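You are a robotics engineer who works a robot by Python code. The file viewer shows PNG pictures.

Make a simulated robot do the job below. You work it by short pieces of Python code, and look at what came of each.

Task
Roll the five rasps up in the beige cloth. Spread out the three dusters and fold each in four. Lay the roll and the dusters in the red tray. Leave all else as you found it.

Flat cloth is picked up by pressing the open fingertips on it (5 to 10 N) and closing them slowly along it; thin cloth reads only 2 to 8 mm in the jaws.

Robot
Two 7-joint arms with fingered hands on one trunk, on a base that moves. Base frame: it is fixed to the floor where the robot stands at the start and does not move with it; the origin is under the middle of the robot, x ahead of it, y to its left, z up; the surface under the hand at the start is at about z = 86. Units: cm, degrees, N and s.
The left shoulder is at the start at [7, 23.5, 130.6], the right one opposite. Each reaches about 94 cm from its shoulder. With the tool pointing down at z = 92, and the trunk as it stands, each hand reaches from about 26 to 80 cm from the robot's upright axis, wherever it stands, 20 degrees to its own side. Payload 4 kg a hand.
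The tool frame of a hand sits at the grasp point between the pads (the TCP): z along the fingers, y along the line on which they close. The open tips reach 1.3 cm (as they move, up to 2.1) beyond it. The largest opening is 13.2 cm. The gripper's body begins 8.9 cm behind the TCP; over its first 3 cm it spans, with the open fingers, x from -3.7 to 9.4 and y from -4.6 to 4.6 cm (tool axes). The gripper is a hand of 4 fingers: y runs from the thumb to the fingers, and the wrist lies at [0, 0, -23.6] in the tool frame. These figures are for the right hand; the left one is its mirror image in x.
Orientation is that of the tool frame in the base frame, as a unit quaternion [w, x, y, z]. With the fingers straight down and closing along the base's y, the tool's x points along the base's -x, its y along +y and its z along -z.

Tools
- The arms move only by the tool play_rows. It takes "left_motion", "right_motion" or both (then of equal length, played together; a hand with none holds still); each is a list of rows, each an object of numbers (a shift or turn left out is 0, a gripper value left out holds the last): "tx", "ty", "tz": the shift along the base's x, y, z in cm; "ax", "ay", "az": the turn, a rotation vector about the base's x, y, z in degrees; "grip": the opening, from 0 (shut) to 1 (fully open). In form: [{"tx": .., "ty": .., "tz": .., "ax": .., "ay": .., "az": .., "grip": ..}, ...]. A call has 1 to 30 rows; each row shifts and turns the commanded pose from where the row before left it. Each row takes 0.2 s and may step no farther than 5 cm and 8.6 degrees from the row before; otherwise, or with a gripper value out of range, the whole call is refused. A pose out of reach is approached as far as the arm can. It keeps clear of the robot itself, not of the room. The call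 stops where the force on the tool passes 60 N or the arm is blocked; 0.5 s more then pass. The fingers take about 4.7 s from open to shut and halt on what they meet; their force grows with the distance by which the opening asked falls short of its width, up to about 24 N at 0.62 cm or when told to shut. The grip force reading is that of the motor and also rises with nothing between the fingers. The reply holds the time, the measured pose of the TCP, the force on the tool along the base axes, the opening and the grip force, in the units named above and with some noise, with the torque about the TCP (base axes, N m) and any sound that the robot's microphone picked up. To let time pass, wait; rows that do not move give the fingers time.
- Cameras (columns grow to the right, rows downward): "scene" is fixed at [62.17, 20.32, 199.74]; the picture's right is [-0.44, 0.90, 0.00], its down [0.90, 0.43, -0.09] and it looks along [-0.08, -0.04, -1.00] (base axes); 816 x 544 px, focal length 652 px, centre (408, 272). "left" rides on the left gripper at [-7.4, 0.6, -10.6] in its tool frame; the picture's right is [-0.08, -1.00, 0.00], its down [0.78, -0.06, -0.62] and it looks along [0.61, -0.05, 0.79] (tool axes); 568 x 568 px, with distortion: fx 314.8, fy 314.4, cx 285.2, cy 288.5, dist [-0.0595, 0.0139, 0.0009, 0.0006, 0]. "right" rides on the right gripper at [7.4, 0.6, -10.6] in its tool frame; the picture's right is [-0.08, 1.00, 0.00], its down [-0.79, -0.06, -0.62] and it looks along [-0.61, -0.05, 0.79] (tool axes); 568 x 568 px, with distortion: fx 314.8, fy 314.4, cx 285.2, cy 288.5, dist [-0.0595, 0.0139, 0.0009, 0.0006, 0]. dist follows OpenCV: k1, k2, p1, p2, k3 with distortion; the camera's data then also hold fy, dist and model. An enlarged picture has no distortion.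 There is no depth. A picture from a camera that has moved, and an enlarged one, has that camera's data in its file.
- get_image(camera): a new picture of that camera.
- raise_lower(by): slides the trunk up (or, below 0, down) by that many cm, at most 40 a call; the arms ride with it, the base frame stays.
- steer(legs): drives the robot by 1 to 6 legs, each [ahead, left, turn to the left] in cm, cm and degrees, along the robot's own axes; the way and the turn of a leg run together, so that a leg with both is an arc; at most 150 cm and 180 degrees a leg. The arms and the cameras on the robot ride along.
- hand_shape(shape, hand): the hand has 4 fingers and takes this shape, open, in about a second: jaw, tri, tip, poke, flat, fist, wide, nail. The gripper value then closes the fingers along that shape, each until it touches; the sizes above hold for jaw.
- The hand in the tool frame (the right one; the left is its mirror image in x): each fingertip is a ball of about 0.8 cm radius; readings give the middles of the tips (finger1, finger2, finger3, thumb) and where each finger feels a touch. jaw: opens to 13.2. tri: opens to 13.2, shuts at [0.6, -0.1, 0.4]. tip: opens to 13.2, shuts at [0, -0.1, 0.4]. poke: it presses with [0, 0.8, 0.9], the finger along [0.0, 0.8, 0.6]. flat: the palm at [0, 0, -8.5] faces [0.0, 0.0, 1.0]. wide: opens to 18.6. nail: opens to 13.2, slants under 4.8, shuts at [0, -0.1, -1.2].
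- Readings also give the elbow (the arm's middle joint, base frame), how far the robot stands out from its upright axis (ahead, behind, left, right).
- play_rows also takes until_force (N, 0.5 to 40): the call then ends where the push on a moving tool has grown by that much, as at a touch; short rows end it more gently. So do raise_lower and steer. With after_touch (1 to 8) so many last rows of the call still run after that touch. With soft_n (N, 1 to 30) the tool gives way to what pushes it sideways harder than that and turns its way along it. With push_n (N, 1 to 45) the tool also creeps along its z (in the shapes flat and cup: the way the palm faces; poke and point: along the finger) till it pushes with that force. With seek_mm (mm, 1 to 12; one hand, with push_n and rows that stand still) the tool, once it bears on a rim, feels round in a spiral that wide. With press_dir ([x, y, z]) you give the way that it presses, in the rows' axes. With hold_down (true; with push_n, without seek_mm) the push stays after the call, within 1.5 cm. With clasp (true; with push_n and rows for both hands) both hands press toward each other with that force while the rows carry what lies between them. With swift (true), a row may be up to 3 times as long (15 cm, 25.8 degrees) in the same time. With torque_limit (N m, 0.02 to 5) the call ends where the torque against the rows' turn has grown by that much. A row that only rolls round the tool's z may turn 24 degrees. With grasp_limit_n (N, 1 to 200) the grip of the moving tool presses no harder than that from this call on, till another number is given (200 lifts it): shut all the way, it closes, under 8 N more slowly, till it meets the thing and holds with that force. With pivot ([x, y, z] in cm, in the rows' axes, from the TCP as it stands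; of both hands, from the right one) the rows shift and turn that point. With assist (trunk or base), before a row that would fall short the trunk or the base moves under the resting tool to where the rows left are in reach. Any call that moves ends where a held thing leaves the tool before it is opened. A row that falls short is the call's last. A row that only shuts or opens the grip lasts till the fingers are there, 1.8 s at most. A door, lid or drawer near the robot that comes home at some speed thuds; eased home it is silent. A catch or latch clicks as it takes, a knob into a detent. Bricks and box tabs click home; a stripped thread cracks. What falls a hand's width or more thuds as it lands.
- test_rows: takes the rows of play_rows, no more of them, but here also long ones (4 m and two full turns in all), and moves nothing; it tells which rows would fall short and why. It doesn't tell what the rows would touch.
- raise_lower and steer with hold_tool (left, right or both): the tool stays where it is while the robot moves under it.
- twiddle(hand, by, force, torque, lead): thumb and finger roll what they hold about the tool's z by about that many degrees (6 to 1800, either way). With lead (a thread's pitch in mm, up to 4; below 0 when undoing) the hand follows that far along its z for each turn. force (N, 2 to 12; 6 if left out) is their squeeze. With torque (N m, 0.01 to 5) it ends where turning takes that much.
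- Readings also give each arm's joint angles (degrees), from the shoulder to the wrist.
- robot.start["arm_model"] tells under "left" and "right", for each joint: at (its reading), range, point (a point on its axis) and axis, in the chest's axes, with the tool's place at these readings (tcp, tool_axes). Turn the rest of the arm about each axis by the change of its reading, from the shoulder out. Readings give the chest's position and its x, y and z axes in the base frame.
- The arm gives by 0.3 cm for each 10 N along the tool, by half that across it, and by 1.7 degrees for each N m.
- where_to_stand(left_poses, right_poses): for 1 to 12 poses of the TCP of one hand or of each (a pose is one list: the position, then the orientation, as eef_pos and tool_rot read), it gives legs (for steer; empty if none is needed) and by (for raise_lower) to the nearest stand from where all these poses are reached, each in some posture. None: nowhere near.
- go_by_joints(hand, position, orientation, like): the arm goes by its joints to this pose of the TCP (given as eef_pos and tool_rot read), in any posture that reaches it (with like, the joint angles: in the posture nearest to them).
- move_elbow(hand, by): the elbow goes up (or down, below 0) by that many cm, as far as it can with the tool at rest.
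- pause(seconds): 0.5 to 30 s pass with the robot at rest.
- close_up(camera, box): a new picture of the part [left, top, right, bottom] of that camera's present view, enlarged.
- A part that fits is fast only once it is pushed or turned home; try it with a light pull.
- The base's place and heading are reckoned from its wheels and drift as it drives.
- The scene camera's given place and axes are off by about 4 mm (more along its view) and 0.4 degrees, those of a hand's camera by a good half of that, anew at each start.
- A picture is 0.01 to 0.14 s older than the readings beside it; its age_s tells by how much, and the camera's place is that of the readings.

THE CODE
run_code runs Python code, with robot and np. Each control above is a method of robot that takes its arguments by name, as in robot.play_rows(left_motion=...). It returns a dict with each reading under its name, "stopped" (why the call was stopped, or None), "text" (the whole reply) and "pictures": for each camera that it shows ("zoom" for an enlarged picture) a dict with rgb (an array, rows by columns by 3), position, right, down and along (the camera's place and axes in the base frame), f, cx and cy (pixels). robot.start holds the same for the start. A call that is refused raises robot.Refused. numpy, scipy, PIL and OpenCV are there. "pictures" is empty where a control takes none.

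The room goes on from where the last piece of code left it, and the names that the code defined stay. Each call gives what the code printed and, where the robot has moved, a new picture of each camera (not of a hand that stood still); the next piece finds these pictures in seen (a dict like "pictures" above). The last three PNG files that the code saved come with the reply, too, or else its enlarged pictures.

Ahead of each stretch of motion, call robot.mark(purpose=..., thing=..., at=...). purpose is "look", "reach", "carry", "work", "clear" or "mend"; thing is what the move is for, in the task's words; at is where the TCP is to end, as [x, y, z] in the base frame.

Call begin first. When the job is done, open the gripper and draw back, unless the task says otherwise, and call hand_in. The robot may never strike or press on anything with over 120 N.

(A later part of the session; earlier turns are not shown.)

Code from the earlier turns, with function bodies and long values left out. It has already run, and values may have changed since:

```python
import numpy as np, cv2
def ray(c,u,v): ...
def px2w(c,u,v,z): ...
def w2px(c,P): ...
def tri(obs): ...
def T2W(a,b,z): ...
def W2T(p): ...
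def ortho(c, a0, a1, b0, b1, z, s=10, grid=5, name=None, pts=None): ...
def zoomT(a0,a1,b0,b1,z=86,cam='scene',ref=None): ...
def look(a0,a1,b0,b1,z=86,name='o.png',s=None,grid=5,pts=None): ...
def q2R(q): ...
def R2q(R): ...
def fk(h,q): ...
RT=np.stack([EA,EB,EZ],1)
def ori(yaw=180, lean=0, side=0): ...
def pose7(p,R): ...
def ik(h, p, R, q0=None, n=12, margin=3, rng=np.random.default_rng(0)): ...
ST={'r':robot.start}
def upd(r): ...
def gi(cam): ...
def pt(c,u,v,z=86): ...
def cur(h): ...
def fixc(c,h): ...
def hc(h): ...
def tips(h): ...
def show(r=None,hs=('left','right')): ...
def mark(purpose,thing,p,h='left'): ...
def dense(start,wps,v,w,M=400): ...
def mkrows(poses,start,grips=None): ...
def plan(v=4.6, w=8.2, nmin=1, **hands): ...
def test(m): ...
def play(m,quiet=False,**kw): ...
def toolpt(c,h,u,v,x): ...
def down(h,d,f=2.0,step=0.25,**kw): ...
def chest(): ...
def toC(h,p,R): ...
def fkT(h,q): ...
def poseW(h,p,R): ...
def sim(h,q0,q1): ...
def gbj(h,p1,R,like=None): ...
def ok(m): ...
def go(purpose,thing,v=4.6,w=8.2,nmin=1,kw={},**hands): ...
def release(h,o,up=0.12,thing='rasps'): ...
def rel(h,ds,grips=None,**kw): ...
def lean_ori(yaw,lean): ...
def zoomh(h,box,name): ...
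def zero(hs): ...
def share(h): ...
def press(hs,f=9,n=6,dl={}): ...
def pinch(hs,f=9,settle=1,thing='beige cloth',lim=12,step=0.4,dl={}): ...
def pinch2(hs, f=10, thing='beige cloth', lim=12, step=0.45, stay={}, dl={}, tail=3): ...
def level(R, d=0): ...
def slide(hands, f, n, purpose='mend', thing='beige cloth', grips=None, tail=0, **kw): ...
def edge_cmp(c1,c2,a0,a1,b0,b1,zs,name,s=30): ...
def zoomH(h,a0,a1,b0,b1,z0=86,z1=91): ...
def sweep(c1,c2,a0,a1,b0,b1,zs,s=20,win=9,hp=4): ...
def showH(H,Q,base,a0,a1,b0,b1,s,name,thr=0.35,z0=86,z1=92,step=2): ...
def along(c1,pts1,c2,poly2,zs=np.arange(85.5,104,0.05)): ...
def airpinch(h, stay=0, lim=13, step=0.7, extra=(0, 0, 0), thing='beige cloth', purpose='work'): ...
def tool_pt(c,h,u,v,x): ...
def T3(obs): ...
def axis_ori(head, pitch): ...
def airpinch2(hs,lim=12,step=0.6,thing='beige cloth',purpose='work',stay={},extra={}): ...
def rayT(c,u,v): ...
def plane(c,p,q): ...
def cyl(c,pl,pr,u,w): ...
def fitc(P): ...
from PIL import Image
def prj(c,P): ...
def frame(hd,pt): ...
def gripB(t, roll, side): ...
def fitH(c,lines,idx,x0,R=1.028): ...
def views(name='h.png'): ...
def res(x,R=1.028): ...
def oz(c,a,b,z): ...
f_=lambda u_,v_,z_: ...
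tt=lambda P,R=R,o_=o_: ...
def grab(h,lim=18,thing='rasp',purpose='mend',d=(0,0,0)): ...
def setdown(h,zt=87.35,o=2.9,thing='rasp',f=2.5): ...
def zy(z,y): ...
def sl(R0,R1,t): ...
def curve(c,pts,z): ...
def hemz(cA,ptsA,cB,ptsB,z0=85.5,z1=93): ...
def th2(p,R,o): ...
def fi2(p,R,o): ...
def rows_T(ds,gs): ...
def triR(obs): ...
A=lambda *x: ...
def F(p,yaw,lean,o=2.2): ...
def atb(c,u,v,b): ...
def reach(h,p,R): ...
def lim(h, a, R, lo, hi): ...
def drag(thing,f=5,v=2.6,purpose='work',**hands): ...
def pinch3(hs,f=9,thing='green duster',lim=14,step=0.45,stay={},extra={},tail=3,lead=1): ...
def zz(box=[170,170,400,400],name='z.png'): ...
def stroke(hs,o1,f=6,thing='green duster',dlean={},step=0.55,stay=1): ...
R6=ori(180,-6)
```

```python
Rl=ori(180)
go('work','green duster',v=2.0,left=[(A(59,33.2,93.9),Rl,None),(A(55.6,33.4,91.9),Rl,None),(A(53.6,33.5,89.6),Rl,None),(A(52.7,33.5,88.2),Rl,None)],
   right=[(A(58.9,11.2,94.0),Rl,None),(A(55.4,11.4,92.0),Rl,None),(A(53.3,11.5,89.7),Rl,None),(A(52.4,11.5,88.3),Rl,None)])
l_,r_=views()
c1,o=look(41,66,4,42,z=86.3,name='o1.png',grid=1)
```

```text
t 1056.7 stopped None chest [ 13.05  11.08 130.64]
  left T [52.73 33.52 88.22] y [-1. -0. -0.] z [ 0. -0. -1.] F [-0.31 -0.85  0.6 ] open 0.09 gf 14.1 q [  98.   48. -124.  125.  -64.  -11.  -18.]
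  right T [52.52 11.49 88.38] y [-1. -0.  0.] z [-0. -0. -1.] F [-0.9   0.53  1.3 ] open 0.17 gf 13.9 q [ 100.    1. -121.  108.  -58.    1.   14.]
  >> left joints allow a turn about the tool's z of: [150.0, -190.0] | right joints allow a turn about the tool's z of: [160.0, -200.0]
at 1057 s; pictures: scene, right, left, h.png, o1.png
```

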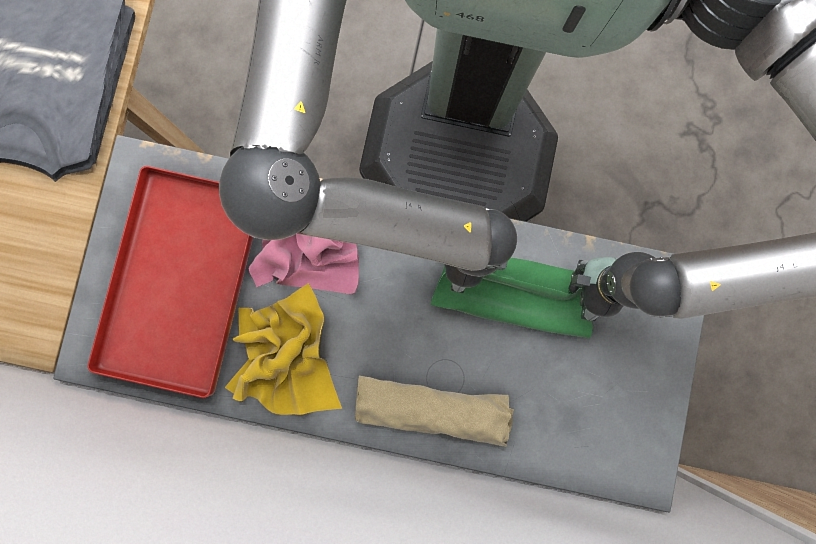

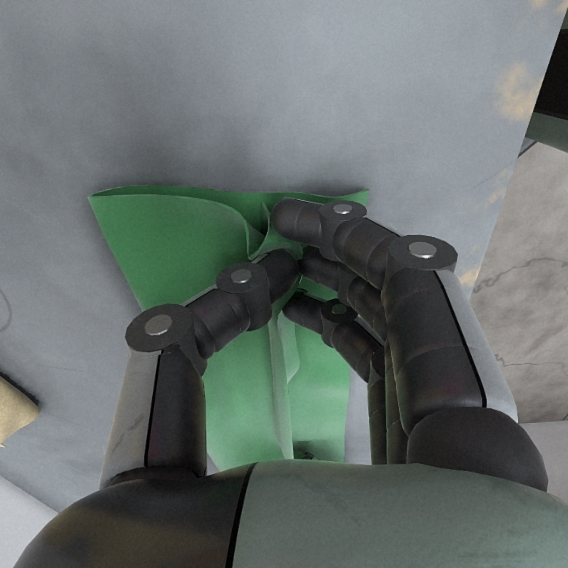

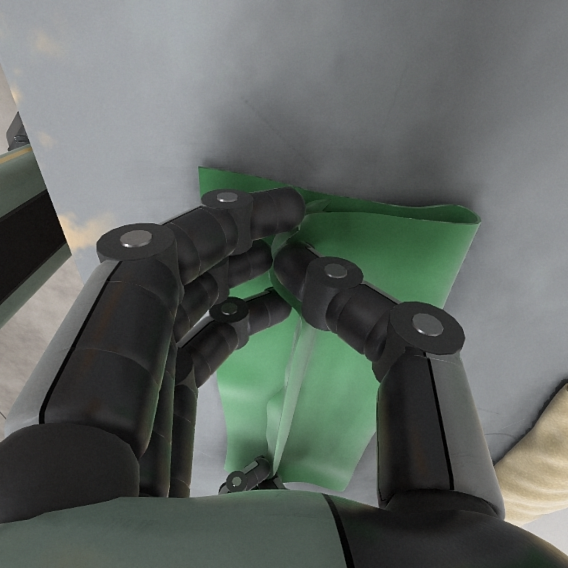

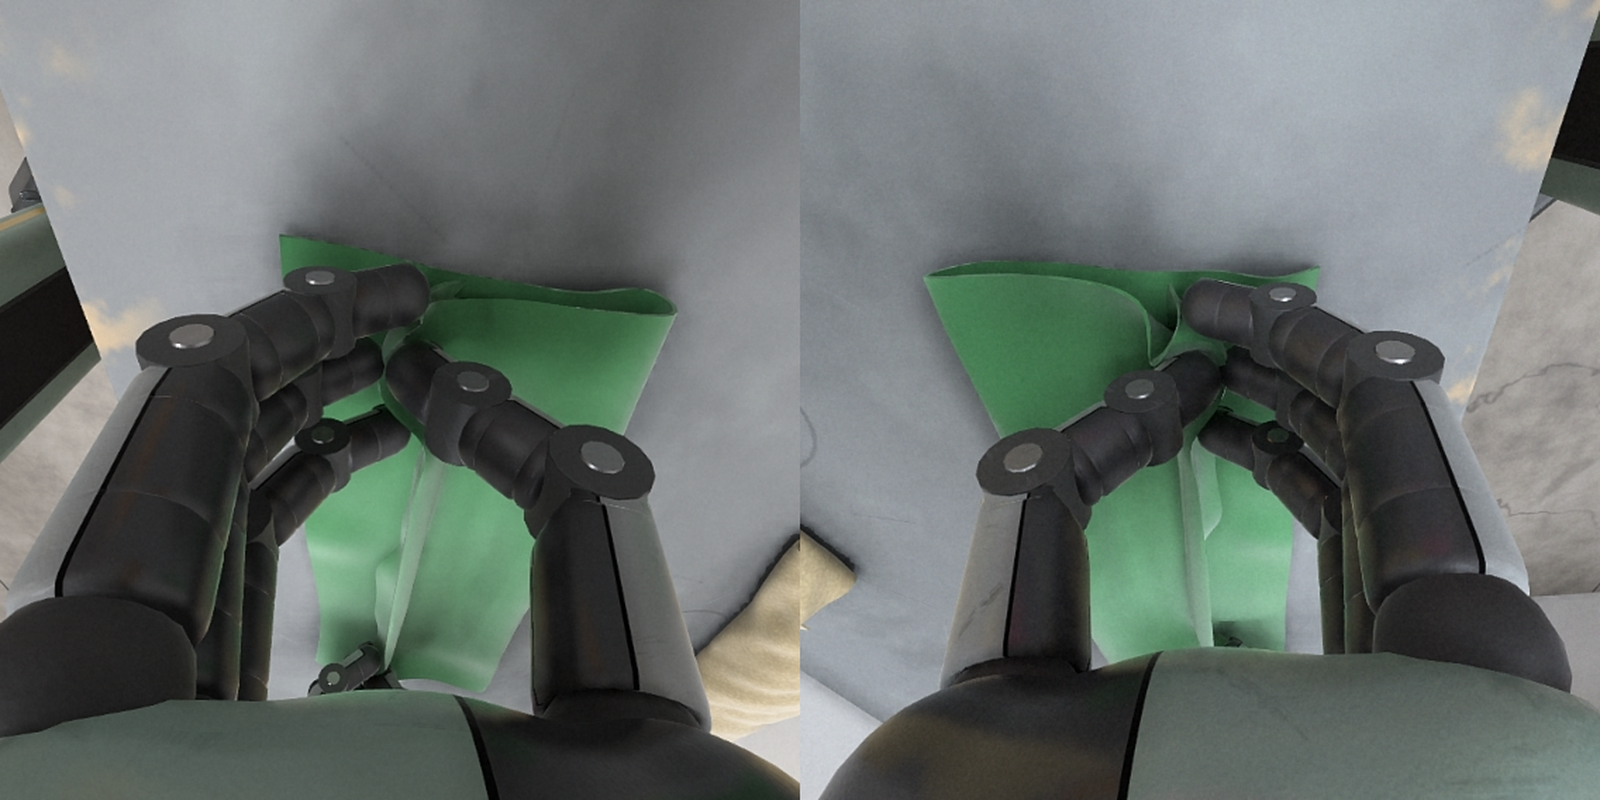

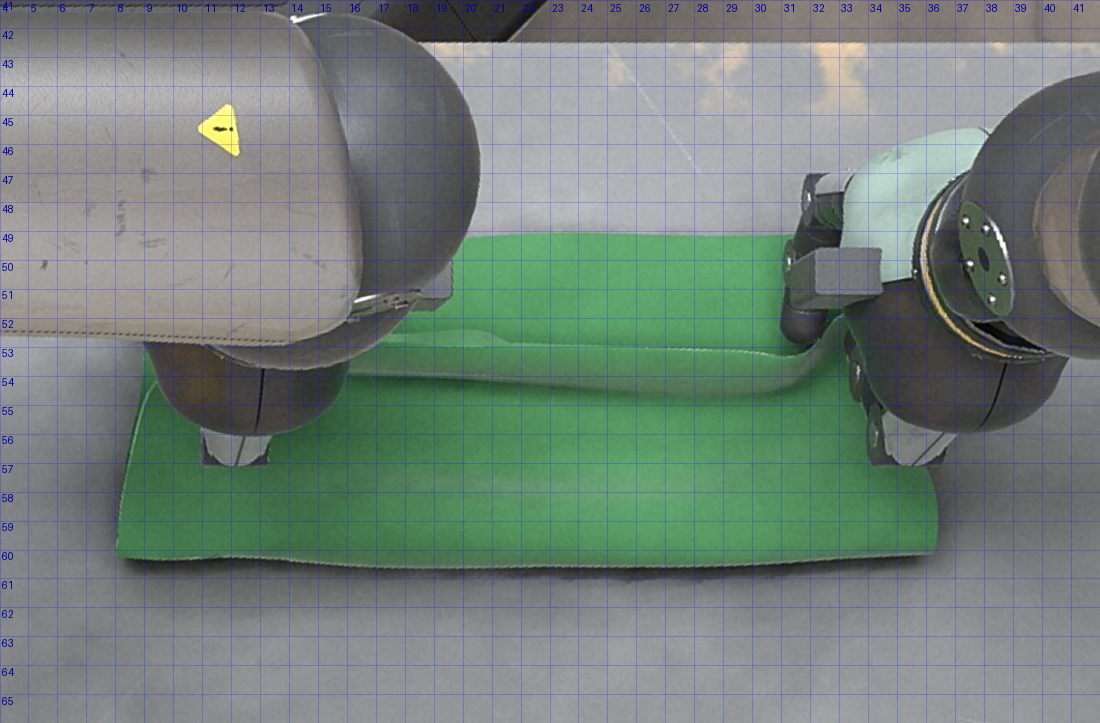

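```python
go('work','green duster',v=1.2,left=[(A(53.6,33.5,89.6),Rl,None),(A(54.9,33.5,89.3),Rl,None),(A(54.6,33.5,87.9),ori(180,-3),None)],
   right=[(A(53.2,11.5,89.7),Rl,None),(A(54.3,11.5,89.4),Rl,None),(A(54.0,11.5,88.05),ori(180,-3),None)])
l_,r_=views()
c1,o=look(41,66,4,42,z=86.3,name='o1.png',grid=1)
print(tips('left'),tips('right'))
```

```text
t 1058.4 stopped None chest [ 13.07  11.1  130.64]
  left T [54.59 33.48 87.95] y [-1.    0.    0.05] z [-0.05 -0.   -1.  ] F [-0.74 -0.95  0.6 ] open 0.09 gf 14.1 q [  98.   46. -123.  118.  -64.   -5.  -22.]
  right T [54.01 11.57 88.05] y [-1.    0.    0.05] z [-0.05  0.   -1.  ] F [-0.76  1.11  1.5 ] open 0.14 gf 13.9 q [ 100.    2. -122.  103.  -57.    5.   10.]
  >> left joints allow a turn about the tool's z of: [150.0, -190.0] | right joints allow a turn about the tool's z of: [170.0, -190.0]
[[54.5  35.82 87.69]
 [53.31 33.52 87.45]
 [54.43 31.22 87.7 ]
 [55.12 33.44 87.78]] [[53.79  9.27 87.77]
 [52.91 11.6  87.47]
 [53.75 13.91 87.73]
 [54.52 11.58 87.96]]
at 1058 s; pictures: scene, right, left, h.png, o1.png
```

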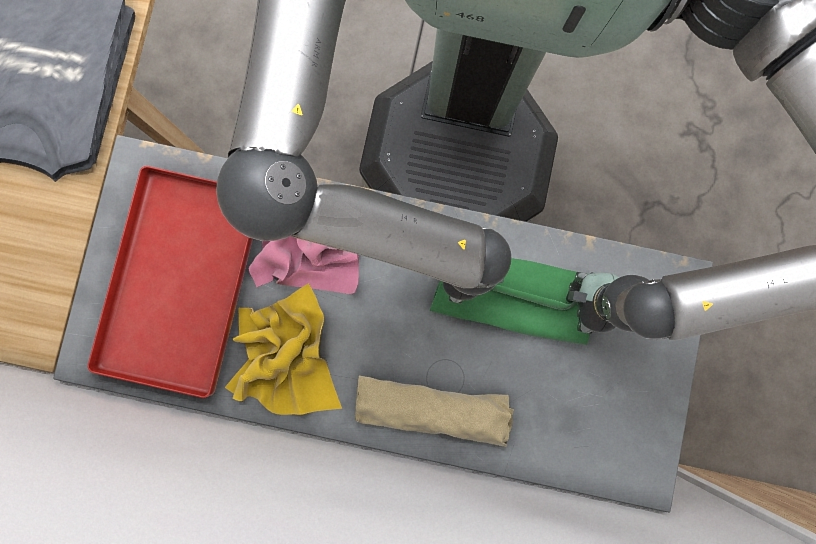

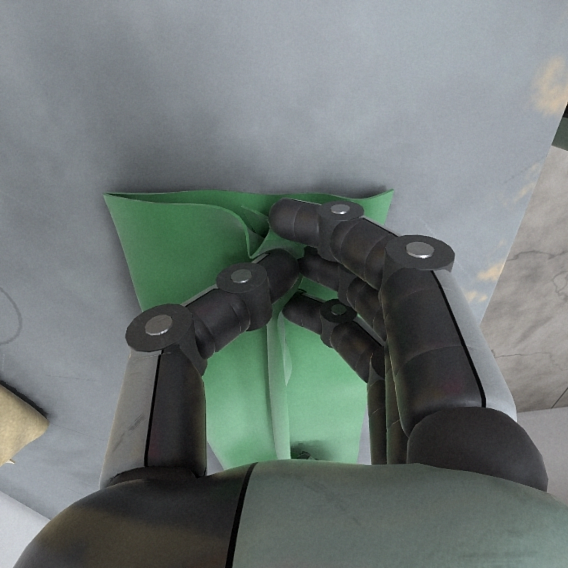

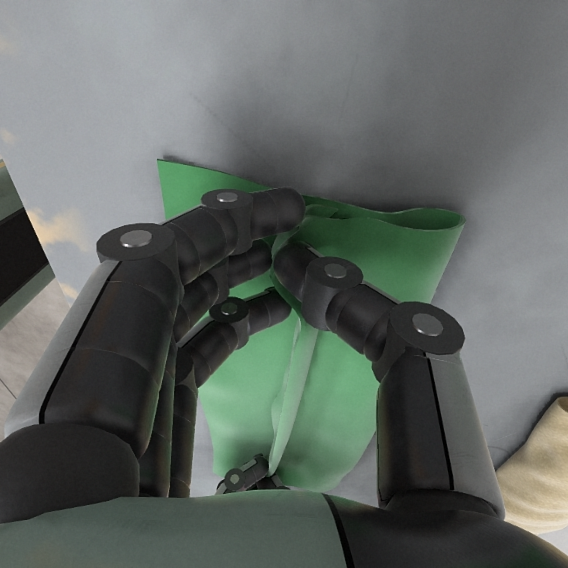

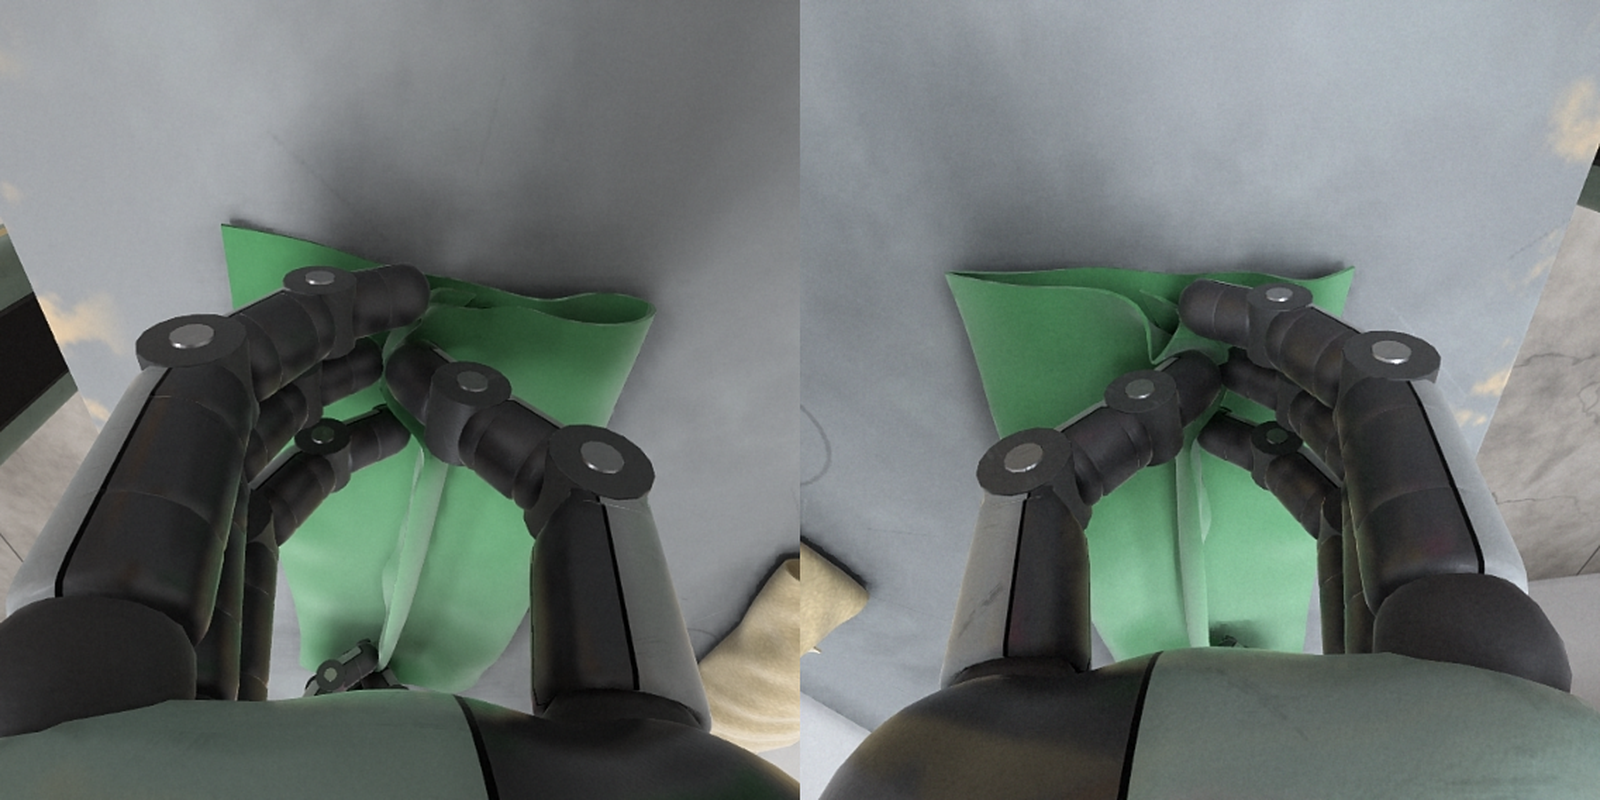

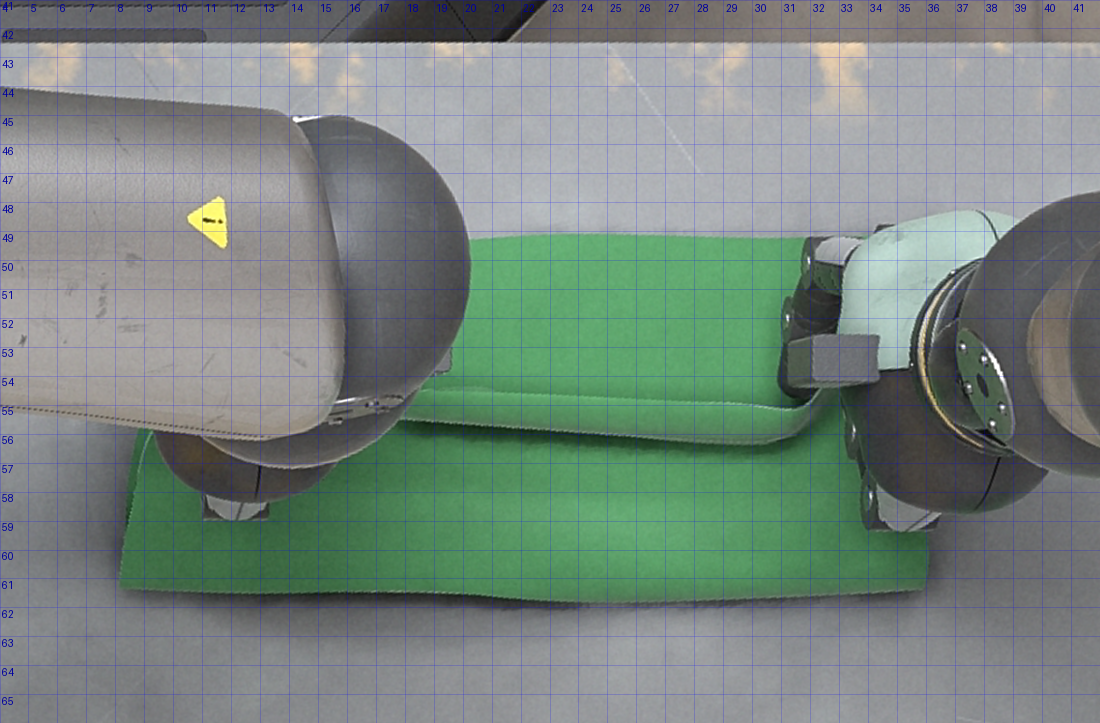

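```python
for h in ('left','right'):
    print(h, cur(h)[0].round(2), tips(h))
```

```text
left [54.59 33.48 87.95] [[54.5  35.82 87.69]
 [53.31 33.52 87.45]
 [54.43 31.22 87.7 ]
 [55.12 33.44 87.78]]
right [54.01 11.57 88.05] [[53.79  9.27 87.77]
 [52.91 11.6  87.47]
 [53.75 13.91 87.73]
 [54.52 11.58 87.96]]
at 1058 s; pictures: none, as the robot has not moved
```

```python
c,_=look(40,88,-55,56,name='o.png')
l_,r_=views('h.png')
c=robot.get_image(camera='scene')
Image.fromarray(c['pictures']['scene']['rgb']).resize((1632,1088),Image.LANCZOS).save('s.png')
```

```text
at 1058 s; pictures: o.png, h.png, s.png
```

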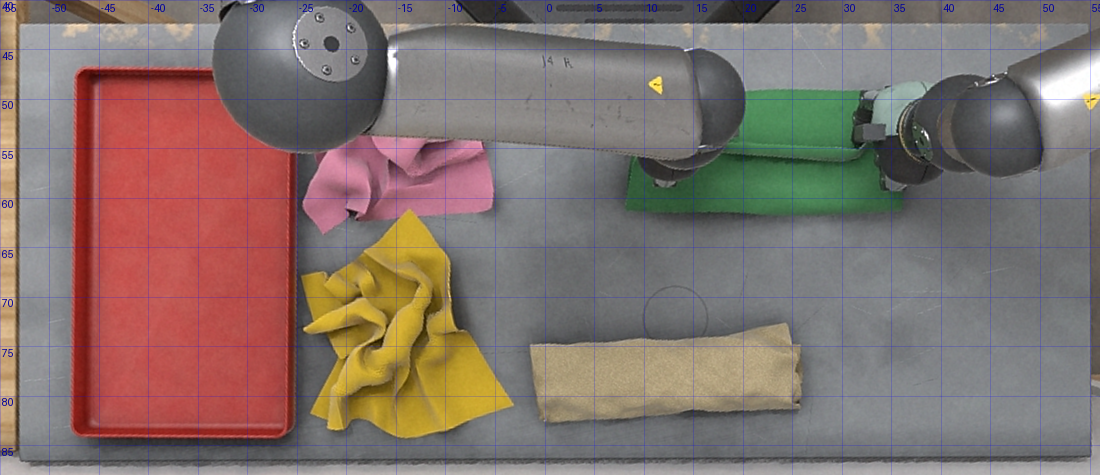

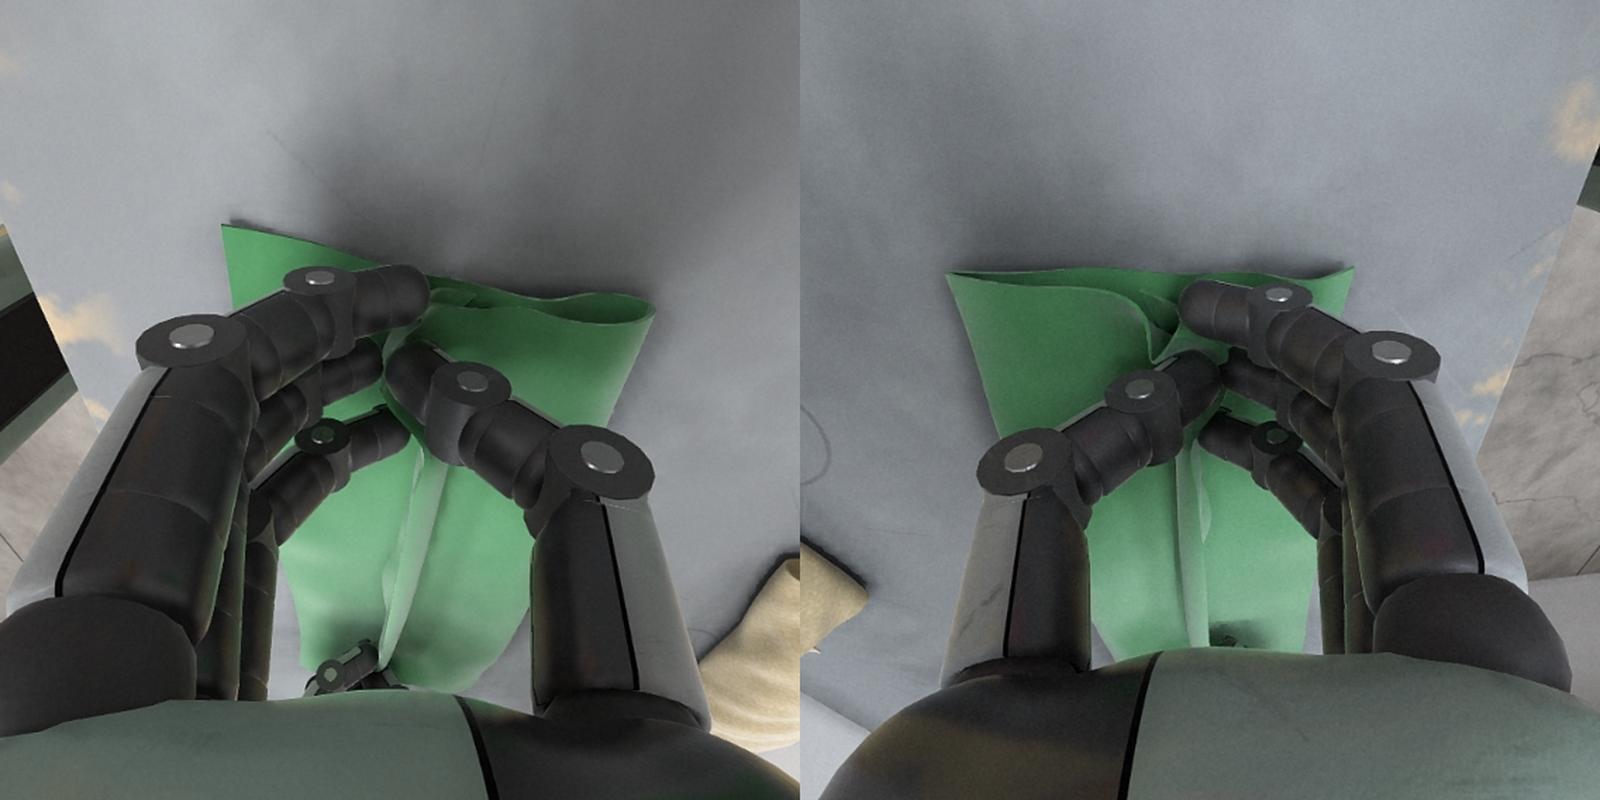

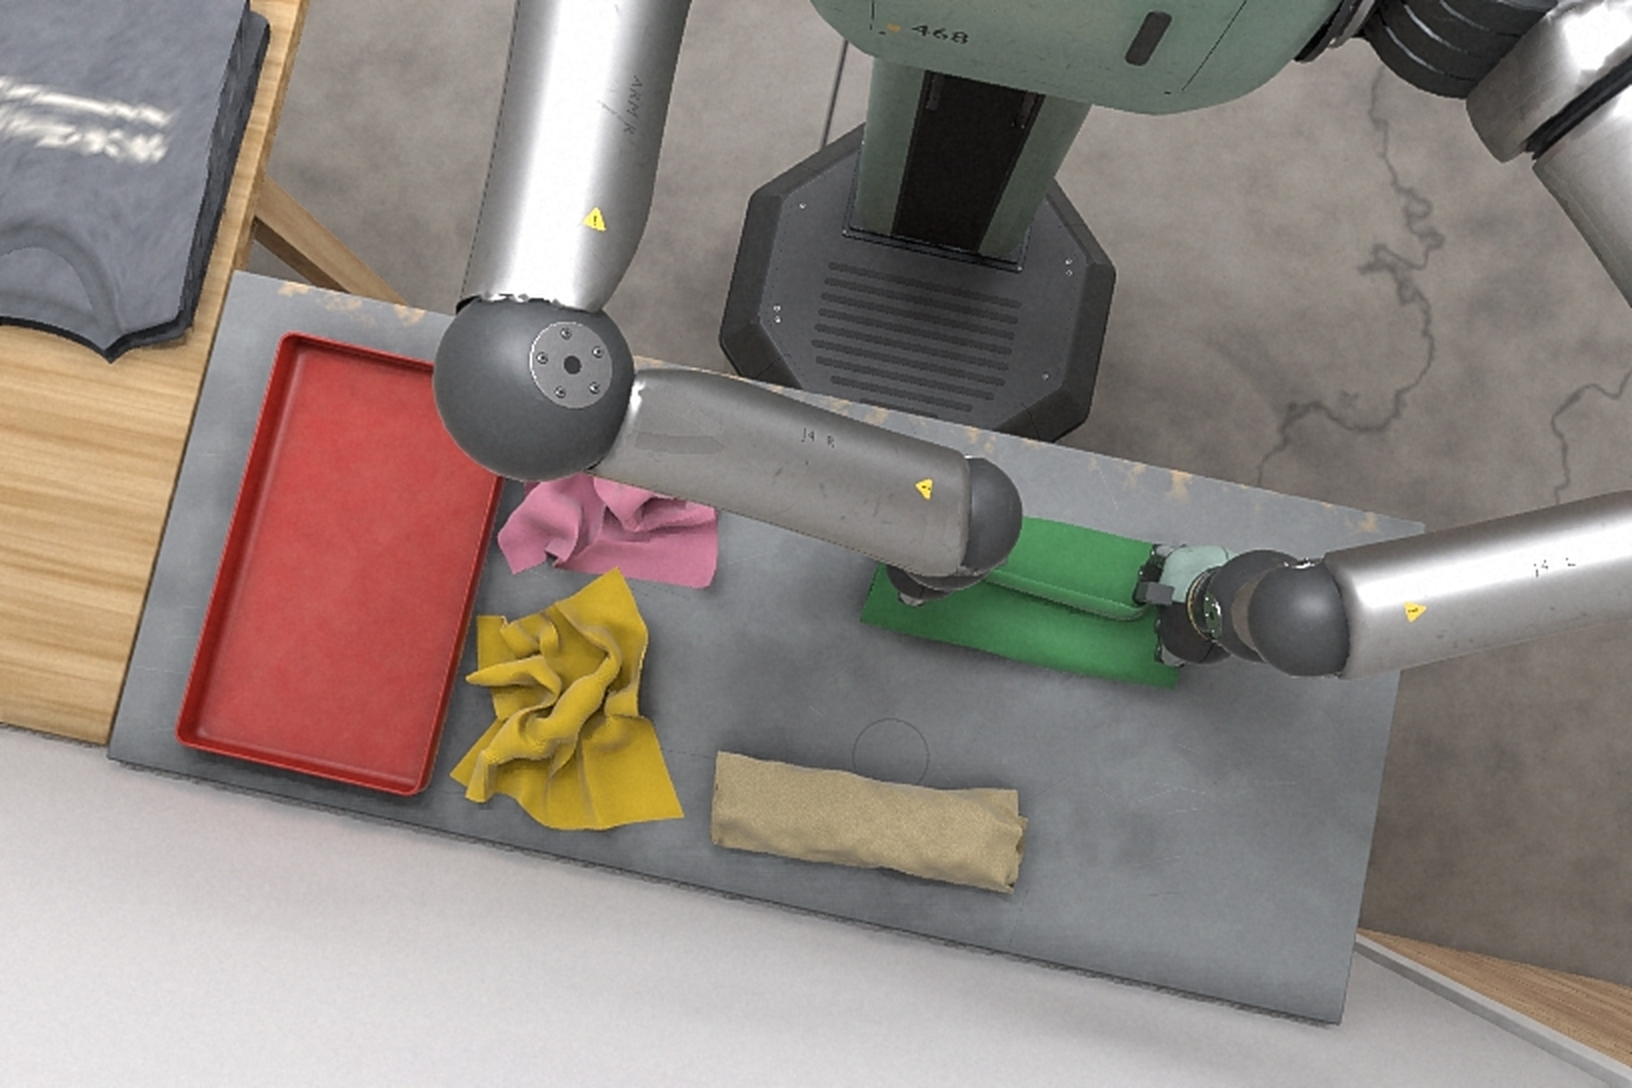

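```python
zz((130,130,440,440),'z.png')
```

```text
at 1058 s; pictures: z.png
```

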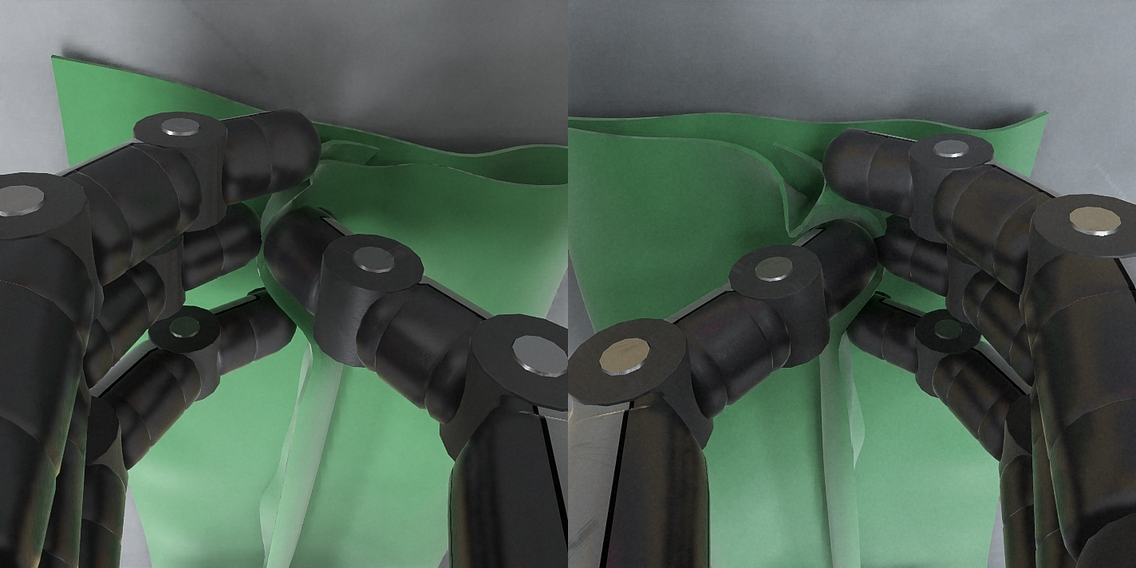

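```python
Rm=ori(180,-12)
L=[(A(54.7,33.4,88.1),ori(180,-5),2.2),(th2(A(59.6,33.2,88.0),Rm,5.0),Rm,5.0)]
Rr=[(A(54.1,11.6,88.2),ori(180,-5),2.2),(th2(A(59.4,11.6,88.15),Rm,5.0),Rm,5.0)]
print(L[-1][0],Rr[-1][0])
for h,b in (('left',33.2),('right',11.6)):
    print(h,reach(h,th2(A(44,b,87.2),Rm,5.0),Rm))
```

```text
[56.31 33.2  89.11] [56.11 11.6  89.26]
left True
right True
at 1058 s; pictures: scene
```

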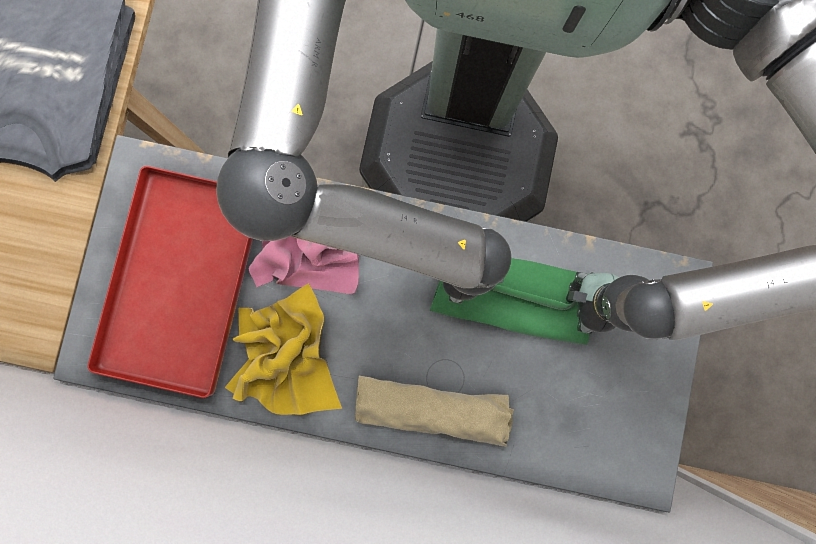

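```python
def openstay(hs,o1,stay=1,step=0.6,thing='green duster',purpose='work',dz=0,extra=(0,0,0),o0=None):
    m={};n=None
    for h in hs:
        o=max(ST['r'][h+'_opening'],0.3) if o0 is None else o0
        n=n or int(np.ceil((o1-o)/step))
        R=q2R(ST['r'][h+'_tool_rot']);u=R[:,1]*stay/2;u[2]=0
        g=np.linspace(o,o1,n+1);e=RT@np.array(extra,float)/n
        m[h+'_motion']=[dict(tx=float(u[0]*(g[i]-g[i-1])+e[0]),ty=float(u[1]*(g[i]-g[i-1])+e[1]),tz=float(dz/n+e[2]),grip=float(max(g[i],1.3)/13.2)) for i in range(1,n+1)]+[{'tz':0}]
    mark(purpose,thing,cur(hs[0])[0],hs[0]);r=upd(robot.play_rows(**m));show(r,hs);return r
openstay(['left','right'],5.0,stay=1)
for h in ('left','right'): print(tips(h))
zz((130,130,440,440),'z.png');look(42,68,2,42,name='o.png')
```

```text
t 1060.6 stopped None chest [ 13.06  11.09 130.64]
  left T [52.19 33.53 87.84] y [-1.    0.    0.05] z [-0.05 -0.   -1.  ] F [-0.02 -0.1   0.4 ] open 5.08 gf 0.0 q [  97.   48. -123.  123.  -65.   -8.  -19.]
  right T [51.56 11.51 87.96] y [-1.    0.    0.05] z [-0.05  0.   -1.  ] F [0.02 0.1  0.9 ] open 4.81 gf 0.1 q [  99.    2. -121.  107.  -58.    3.   13.]
  >> left joints allow a turn about the tool's z of: [150.0, -190.0] | right joints allow a turn about the tool's z of: [160.0, -200.0]
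[[48.97 35.8  87.5 ]
 [48.97 33.49 87.49]
 [48.96 31.24 87.52]
 [55.81 33.51 87.46]]
[[48.27  9.23 87.59]
 [48.36 11.52 87.65]
 [48.3  13.84 87.6 ]
 [54.8  11.52 87.42]]
at 1061 s; pictures: scene, right, left, z.png, o.png
```

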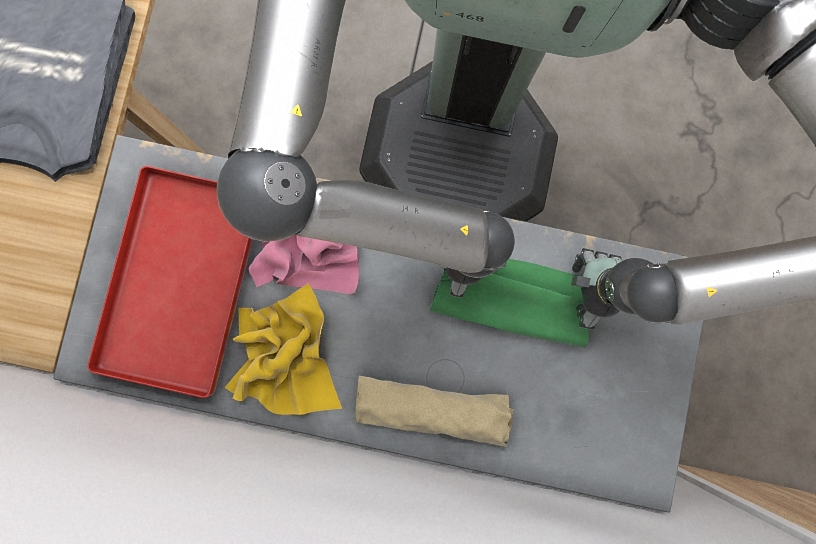

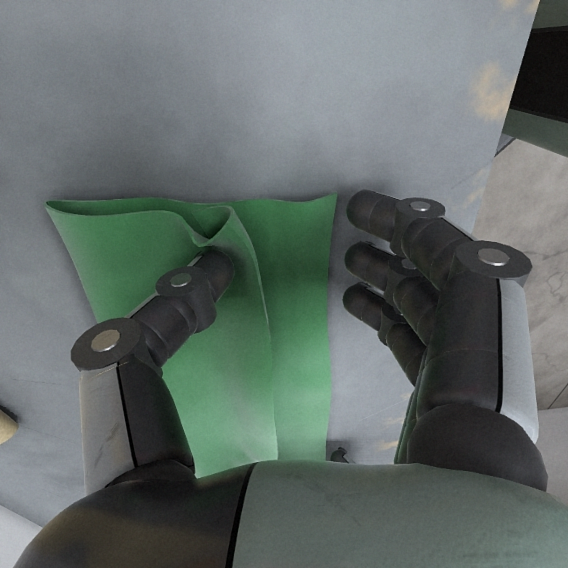

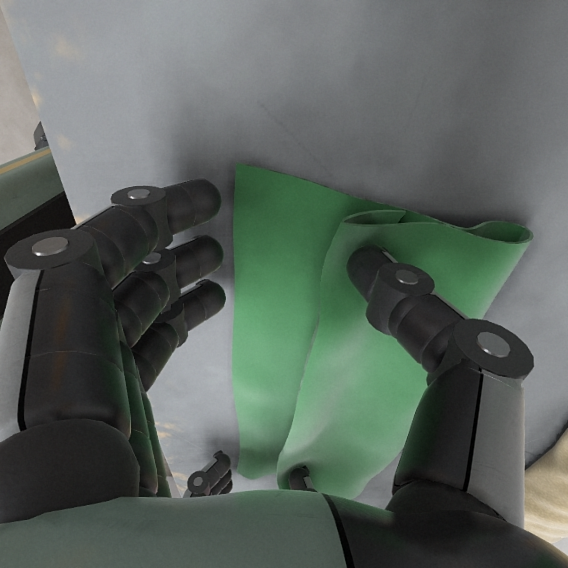

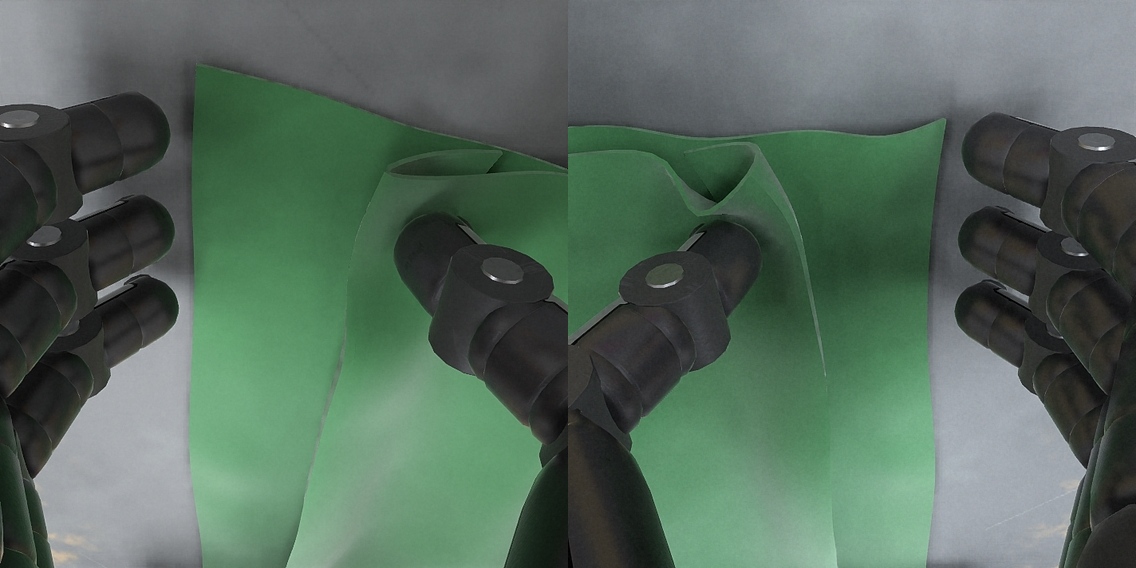

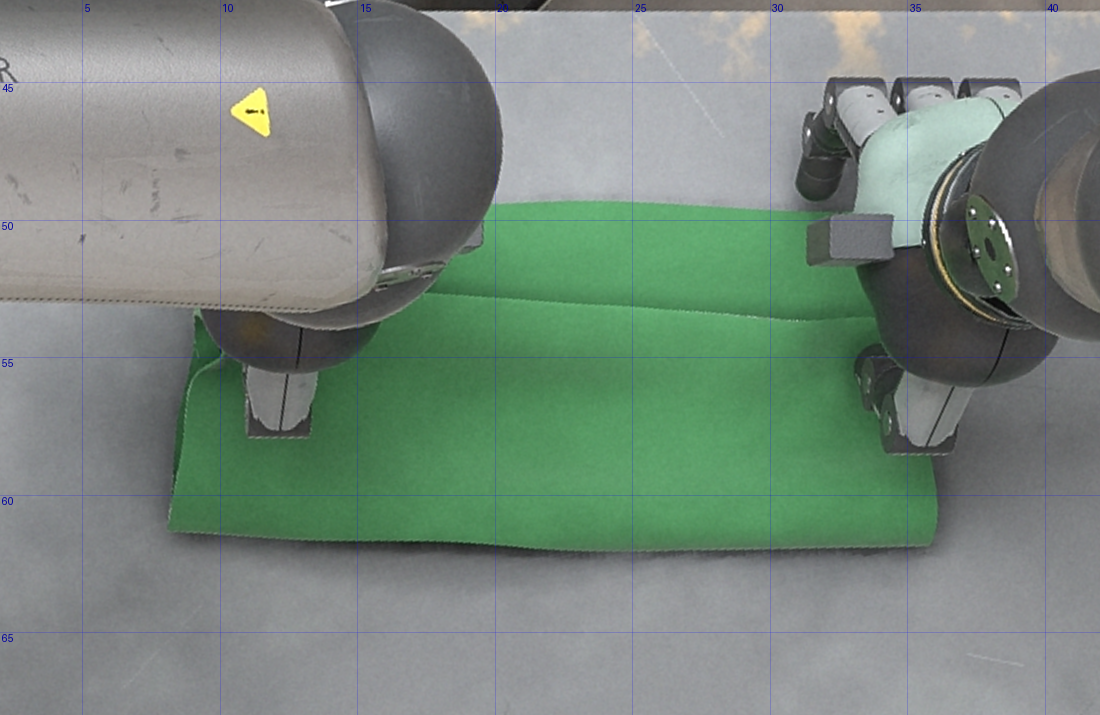

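```python
Rm=ori(180,-11)
go('mend','green duster',v=2.5,left=[(th2(A(57.5,33.4,88.3),ori(180,-7),5.0),ori(180,-7),5.0),(th2(A(60.0,33.2,87.45),Rm,5.0),Rm,5.0)],
   right=[(th2(A(56.8,11.6,88.4),ori(180,-7),5.0),ori(180,-7),5.0),(th2(A(59.6,11.6,87.55),Rm,5.0),Rm,5.0)])
zero(['left','right'])
for h in ('left','right'): print(tips(h))
zz((100,130,440,470),'z.png')
```

```text
t 1062.0 stopped None chest [ 13.11  11.07 130.62]
  left T [56.61 33.16 88.57] y [-0.98 -0.    0.19] z [-0.19  0.   -0.98] F [-0.39  0.09 -0.1 ] open 5.12 gf 0.1 q [  98.   40. -122.  108.  -67.    8.  -25.]
  right T [56.3  11.64 88.62] y [-0.98  0.    0.19] z [-0.19  0.   -0.98] F [-0.7   0.07  1.1 ] open 4.95 gf 0.1 q [  99.    1. -122.   92.  -57.   19.    1.]
  >> left joints allow a turn about the tool's z of: [150.0, -200.0] | right joints allow a turn about the tool's z of: [180.0, -190.0]
[[53.28 35.37 88.79]
 [53.3  33.14 88.71]
 [53.34 30.84 88.76]
 [60.02 33.11 87.62]]
[[52.99  9.32 88.74]
 [52.95 11.64 88.71]
 [52.95 13.9  88.79]
 [59.58 11.65 87.64]]
at 1062 s; pictures: scene, right, left, z.png
```

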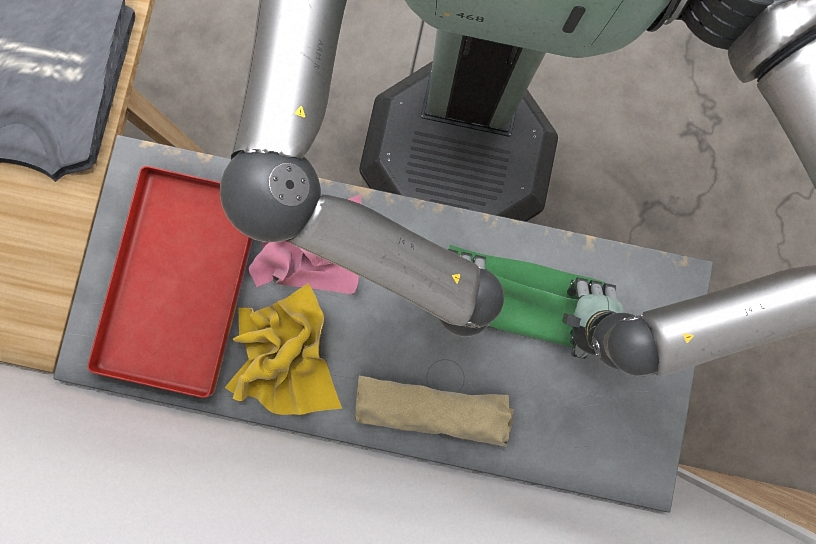

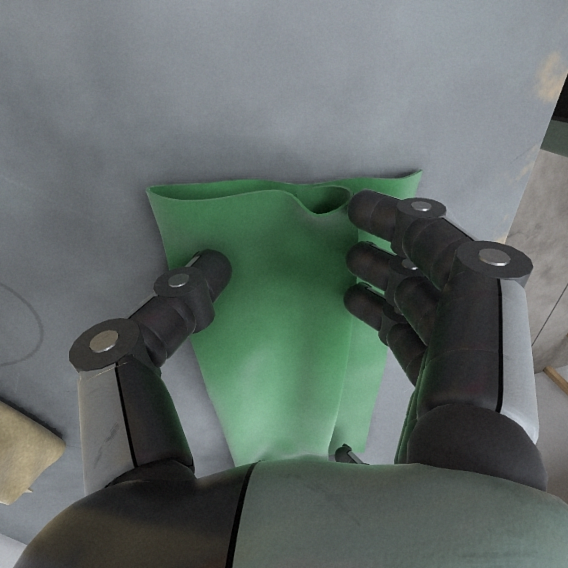

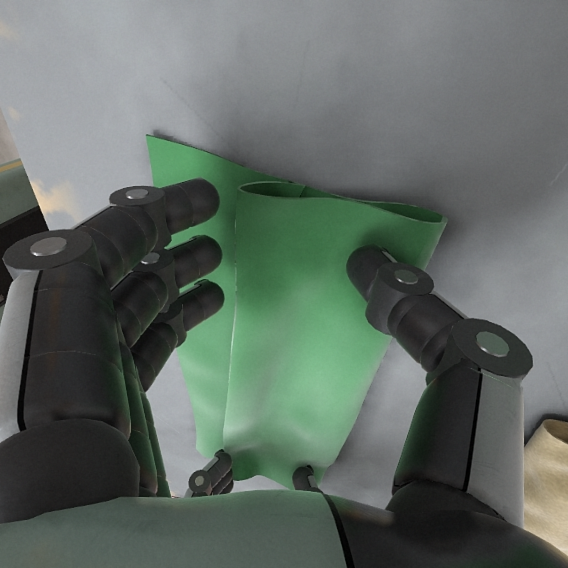

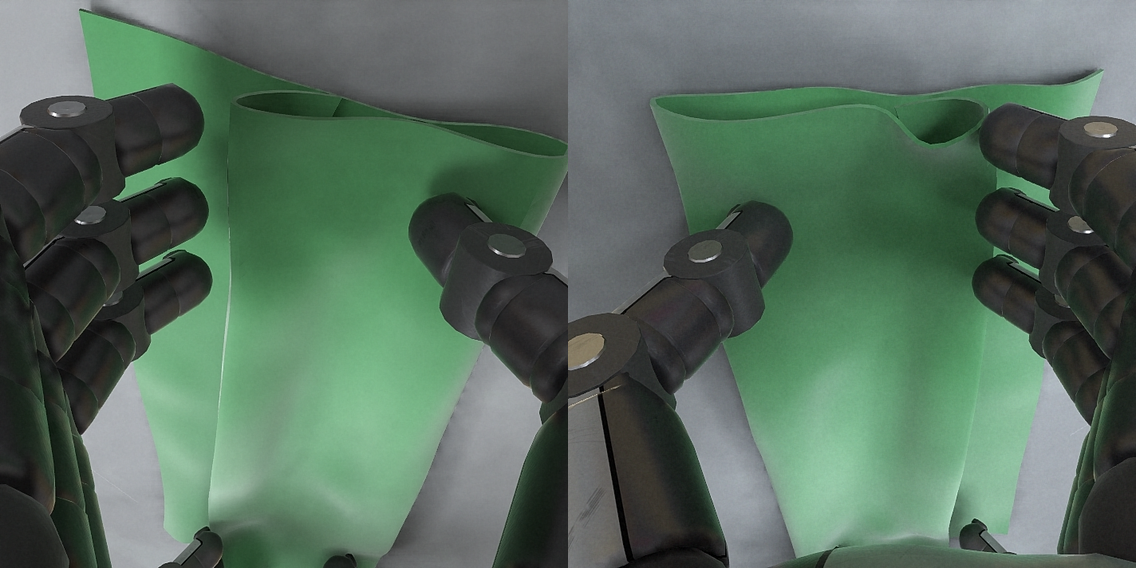

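```python
mark('mend','green duster',cur('left')[0],'left')
press(['left','right'],f=4,n=5)
pl=cur('left')[0];pr=cur('right')[0]
drag('green duster',f=4,v=2.0,purpose='mend',left=[(pl[0]-15.4,pl[1],180)],right=[(pr[0]-15.2,pr[1],180)])
for h in ('left','right'): print(tips(h))
zz((60,100,500,540),'z.png');look(36,62,2,42,name='o.png')
```

```text
left thumb share,F,x (0.97, 3.1, -0.1) z 88.0 tips z [0.44 0.5  0.44 0.27] [0.01, -0.15, -0.02] None
right thumb share,F,x (-1.94, 0.1, -6.3) z 88.25 tips z [0.52 0.56 0.49 0.33] [0.01, -0.07, 0.0] None
t 1066.0 stopped None chest [ 13.02  11.08 130.61]
  left T [41.21 33.15 88.24] y [-0.98  0.    0.19] z [-0.19  0.   -0.98] F [-0.42  0.41  0.1 ] open 4.95 gf 0.1 q [  94.   51. -123.  136.  -68.   -8.  -10.]
  right T [41.08 11.59 88.34] y [-0.98  0.    0.19] z [-0.19  0.   -0.98] F [-0.44 -0.1   1.1 ] open 4.98 gf 0.0 q [  95.    2. -117.  117.  -59.    3.   23.]
  >> left joints allow a turn about the tool's z of: [160.0, -180.0] | right joints allow a turn about the tool's z of: [150.0, -200.0]
[[37.9  35.39 88.44]
 [37.91 33.16 88.37]
 [37.93 30.86 88.42]
 [44.46 33.15 87.19]]
[[37.76  9.27 88.44]
 [37.73 11.59 88.42]
 [37.73 13.85 88.5 ]
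 [44.47 11.61 87.29]]
at 1067 s; pictures: scene, right, left, z.png, o.png
```

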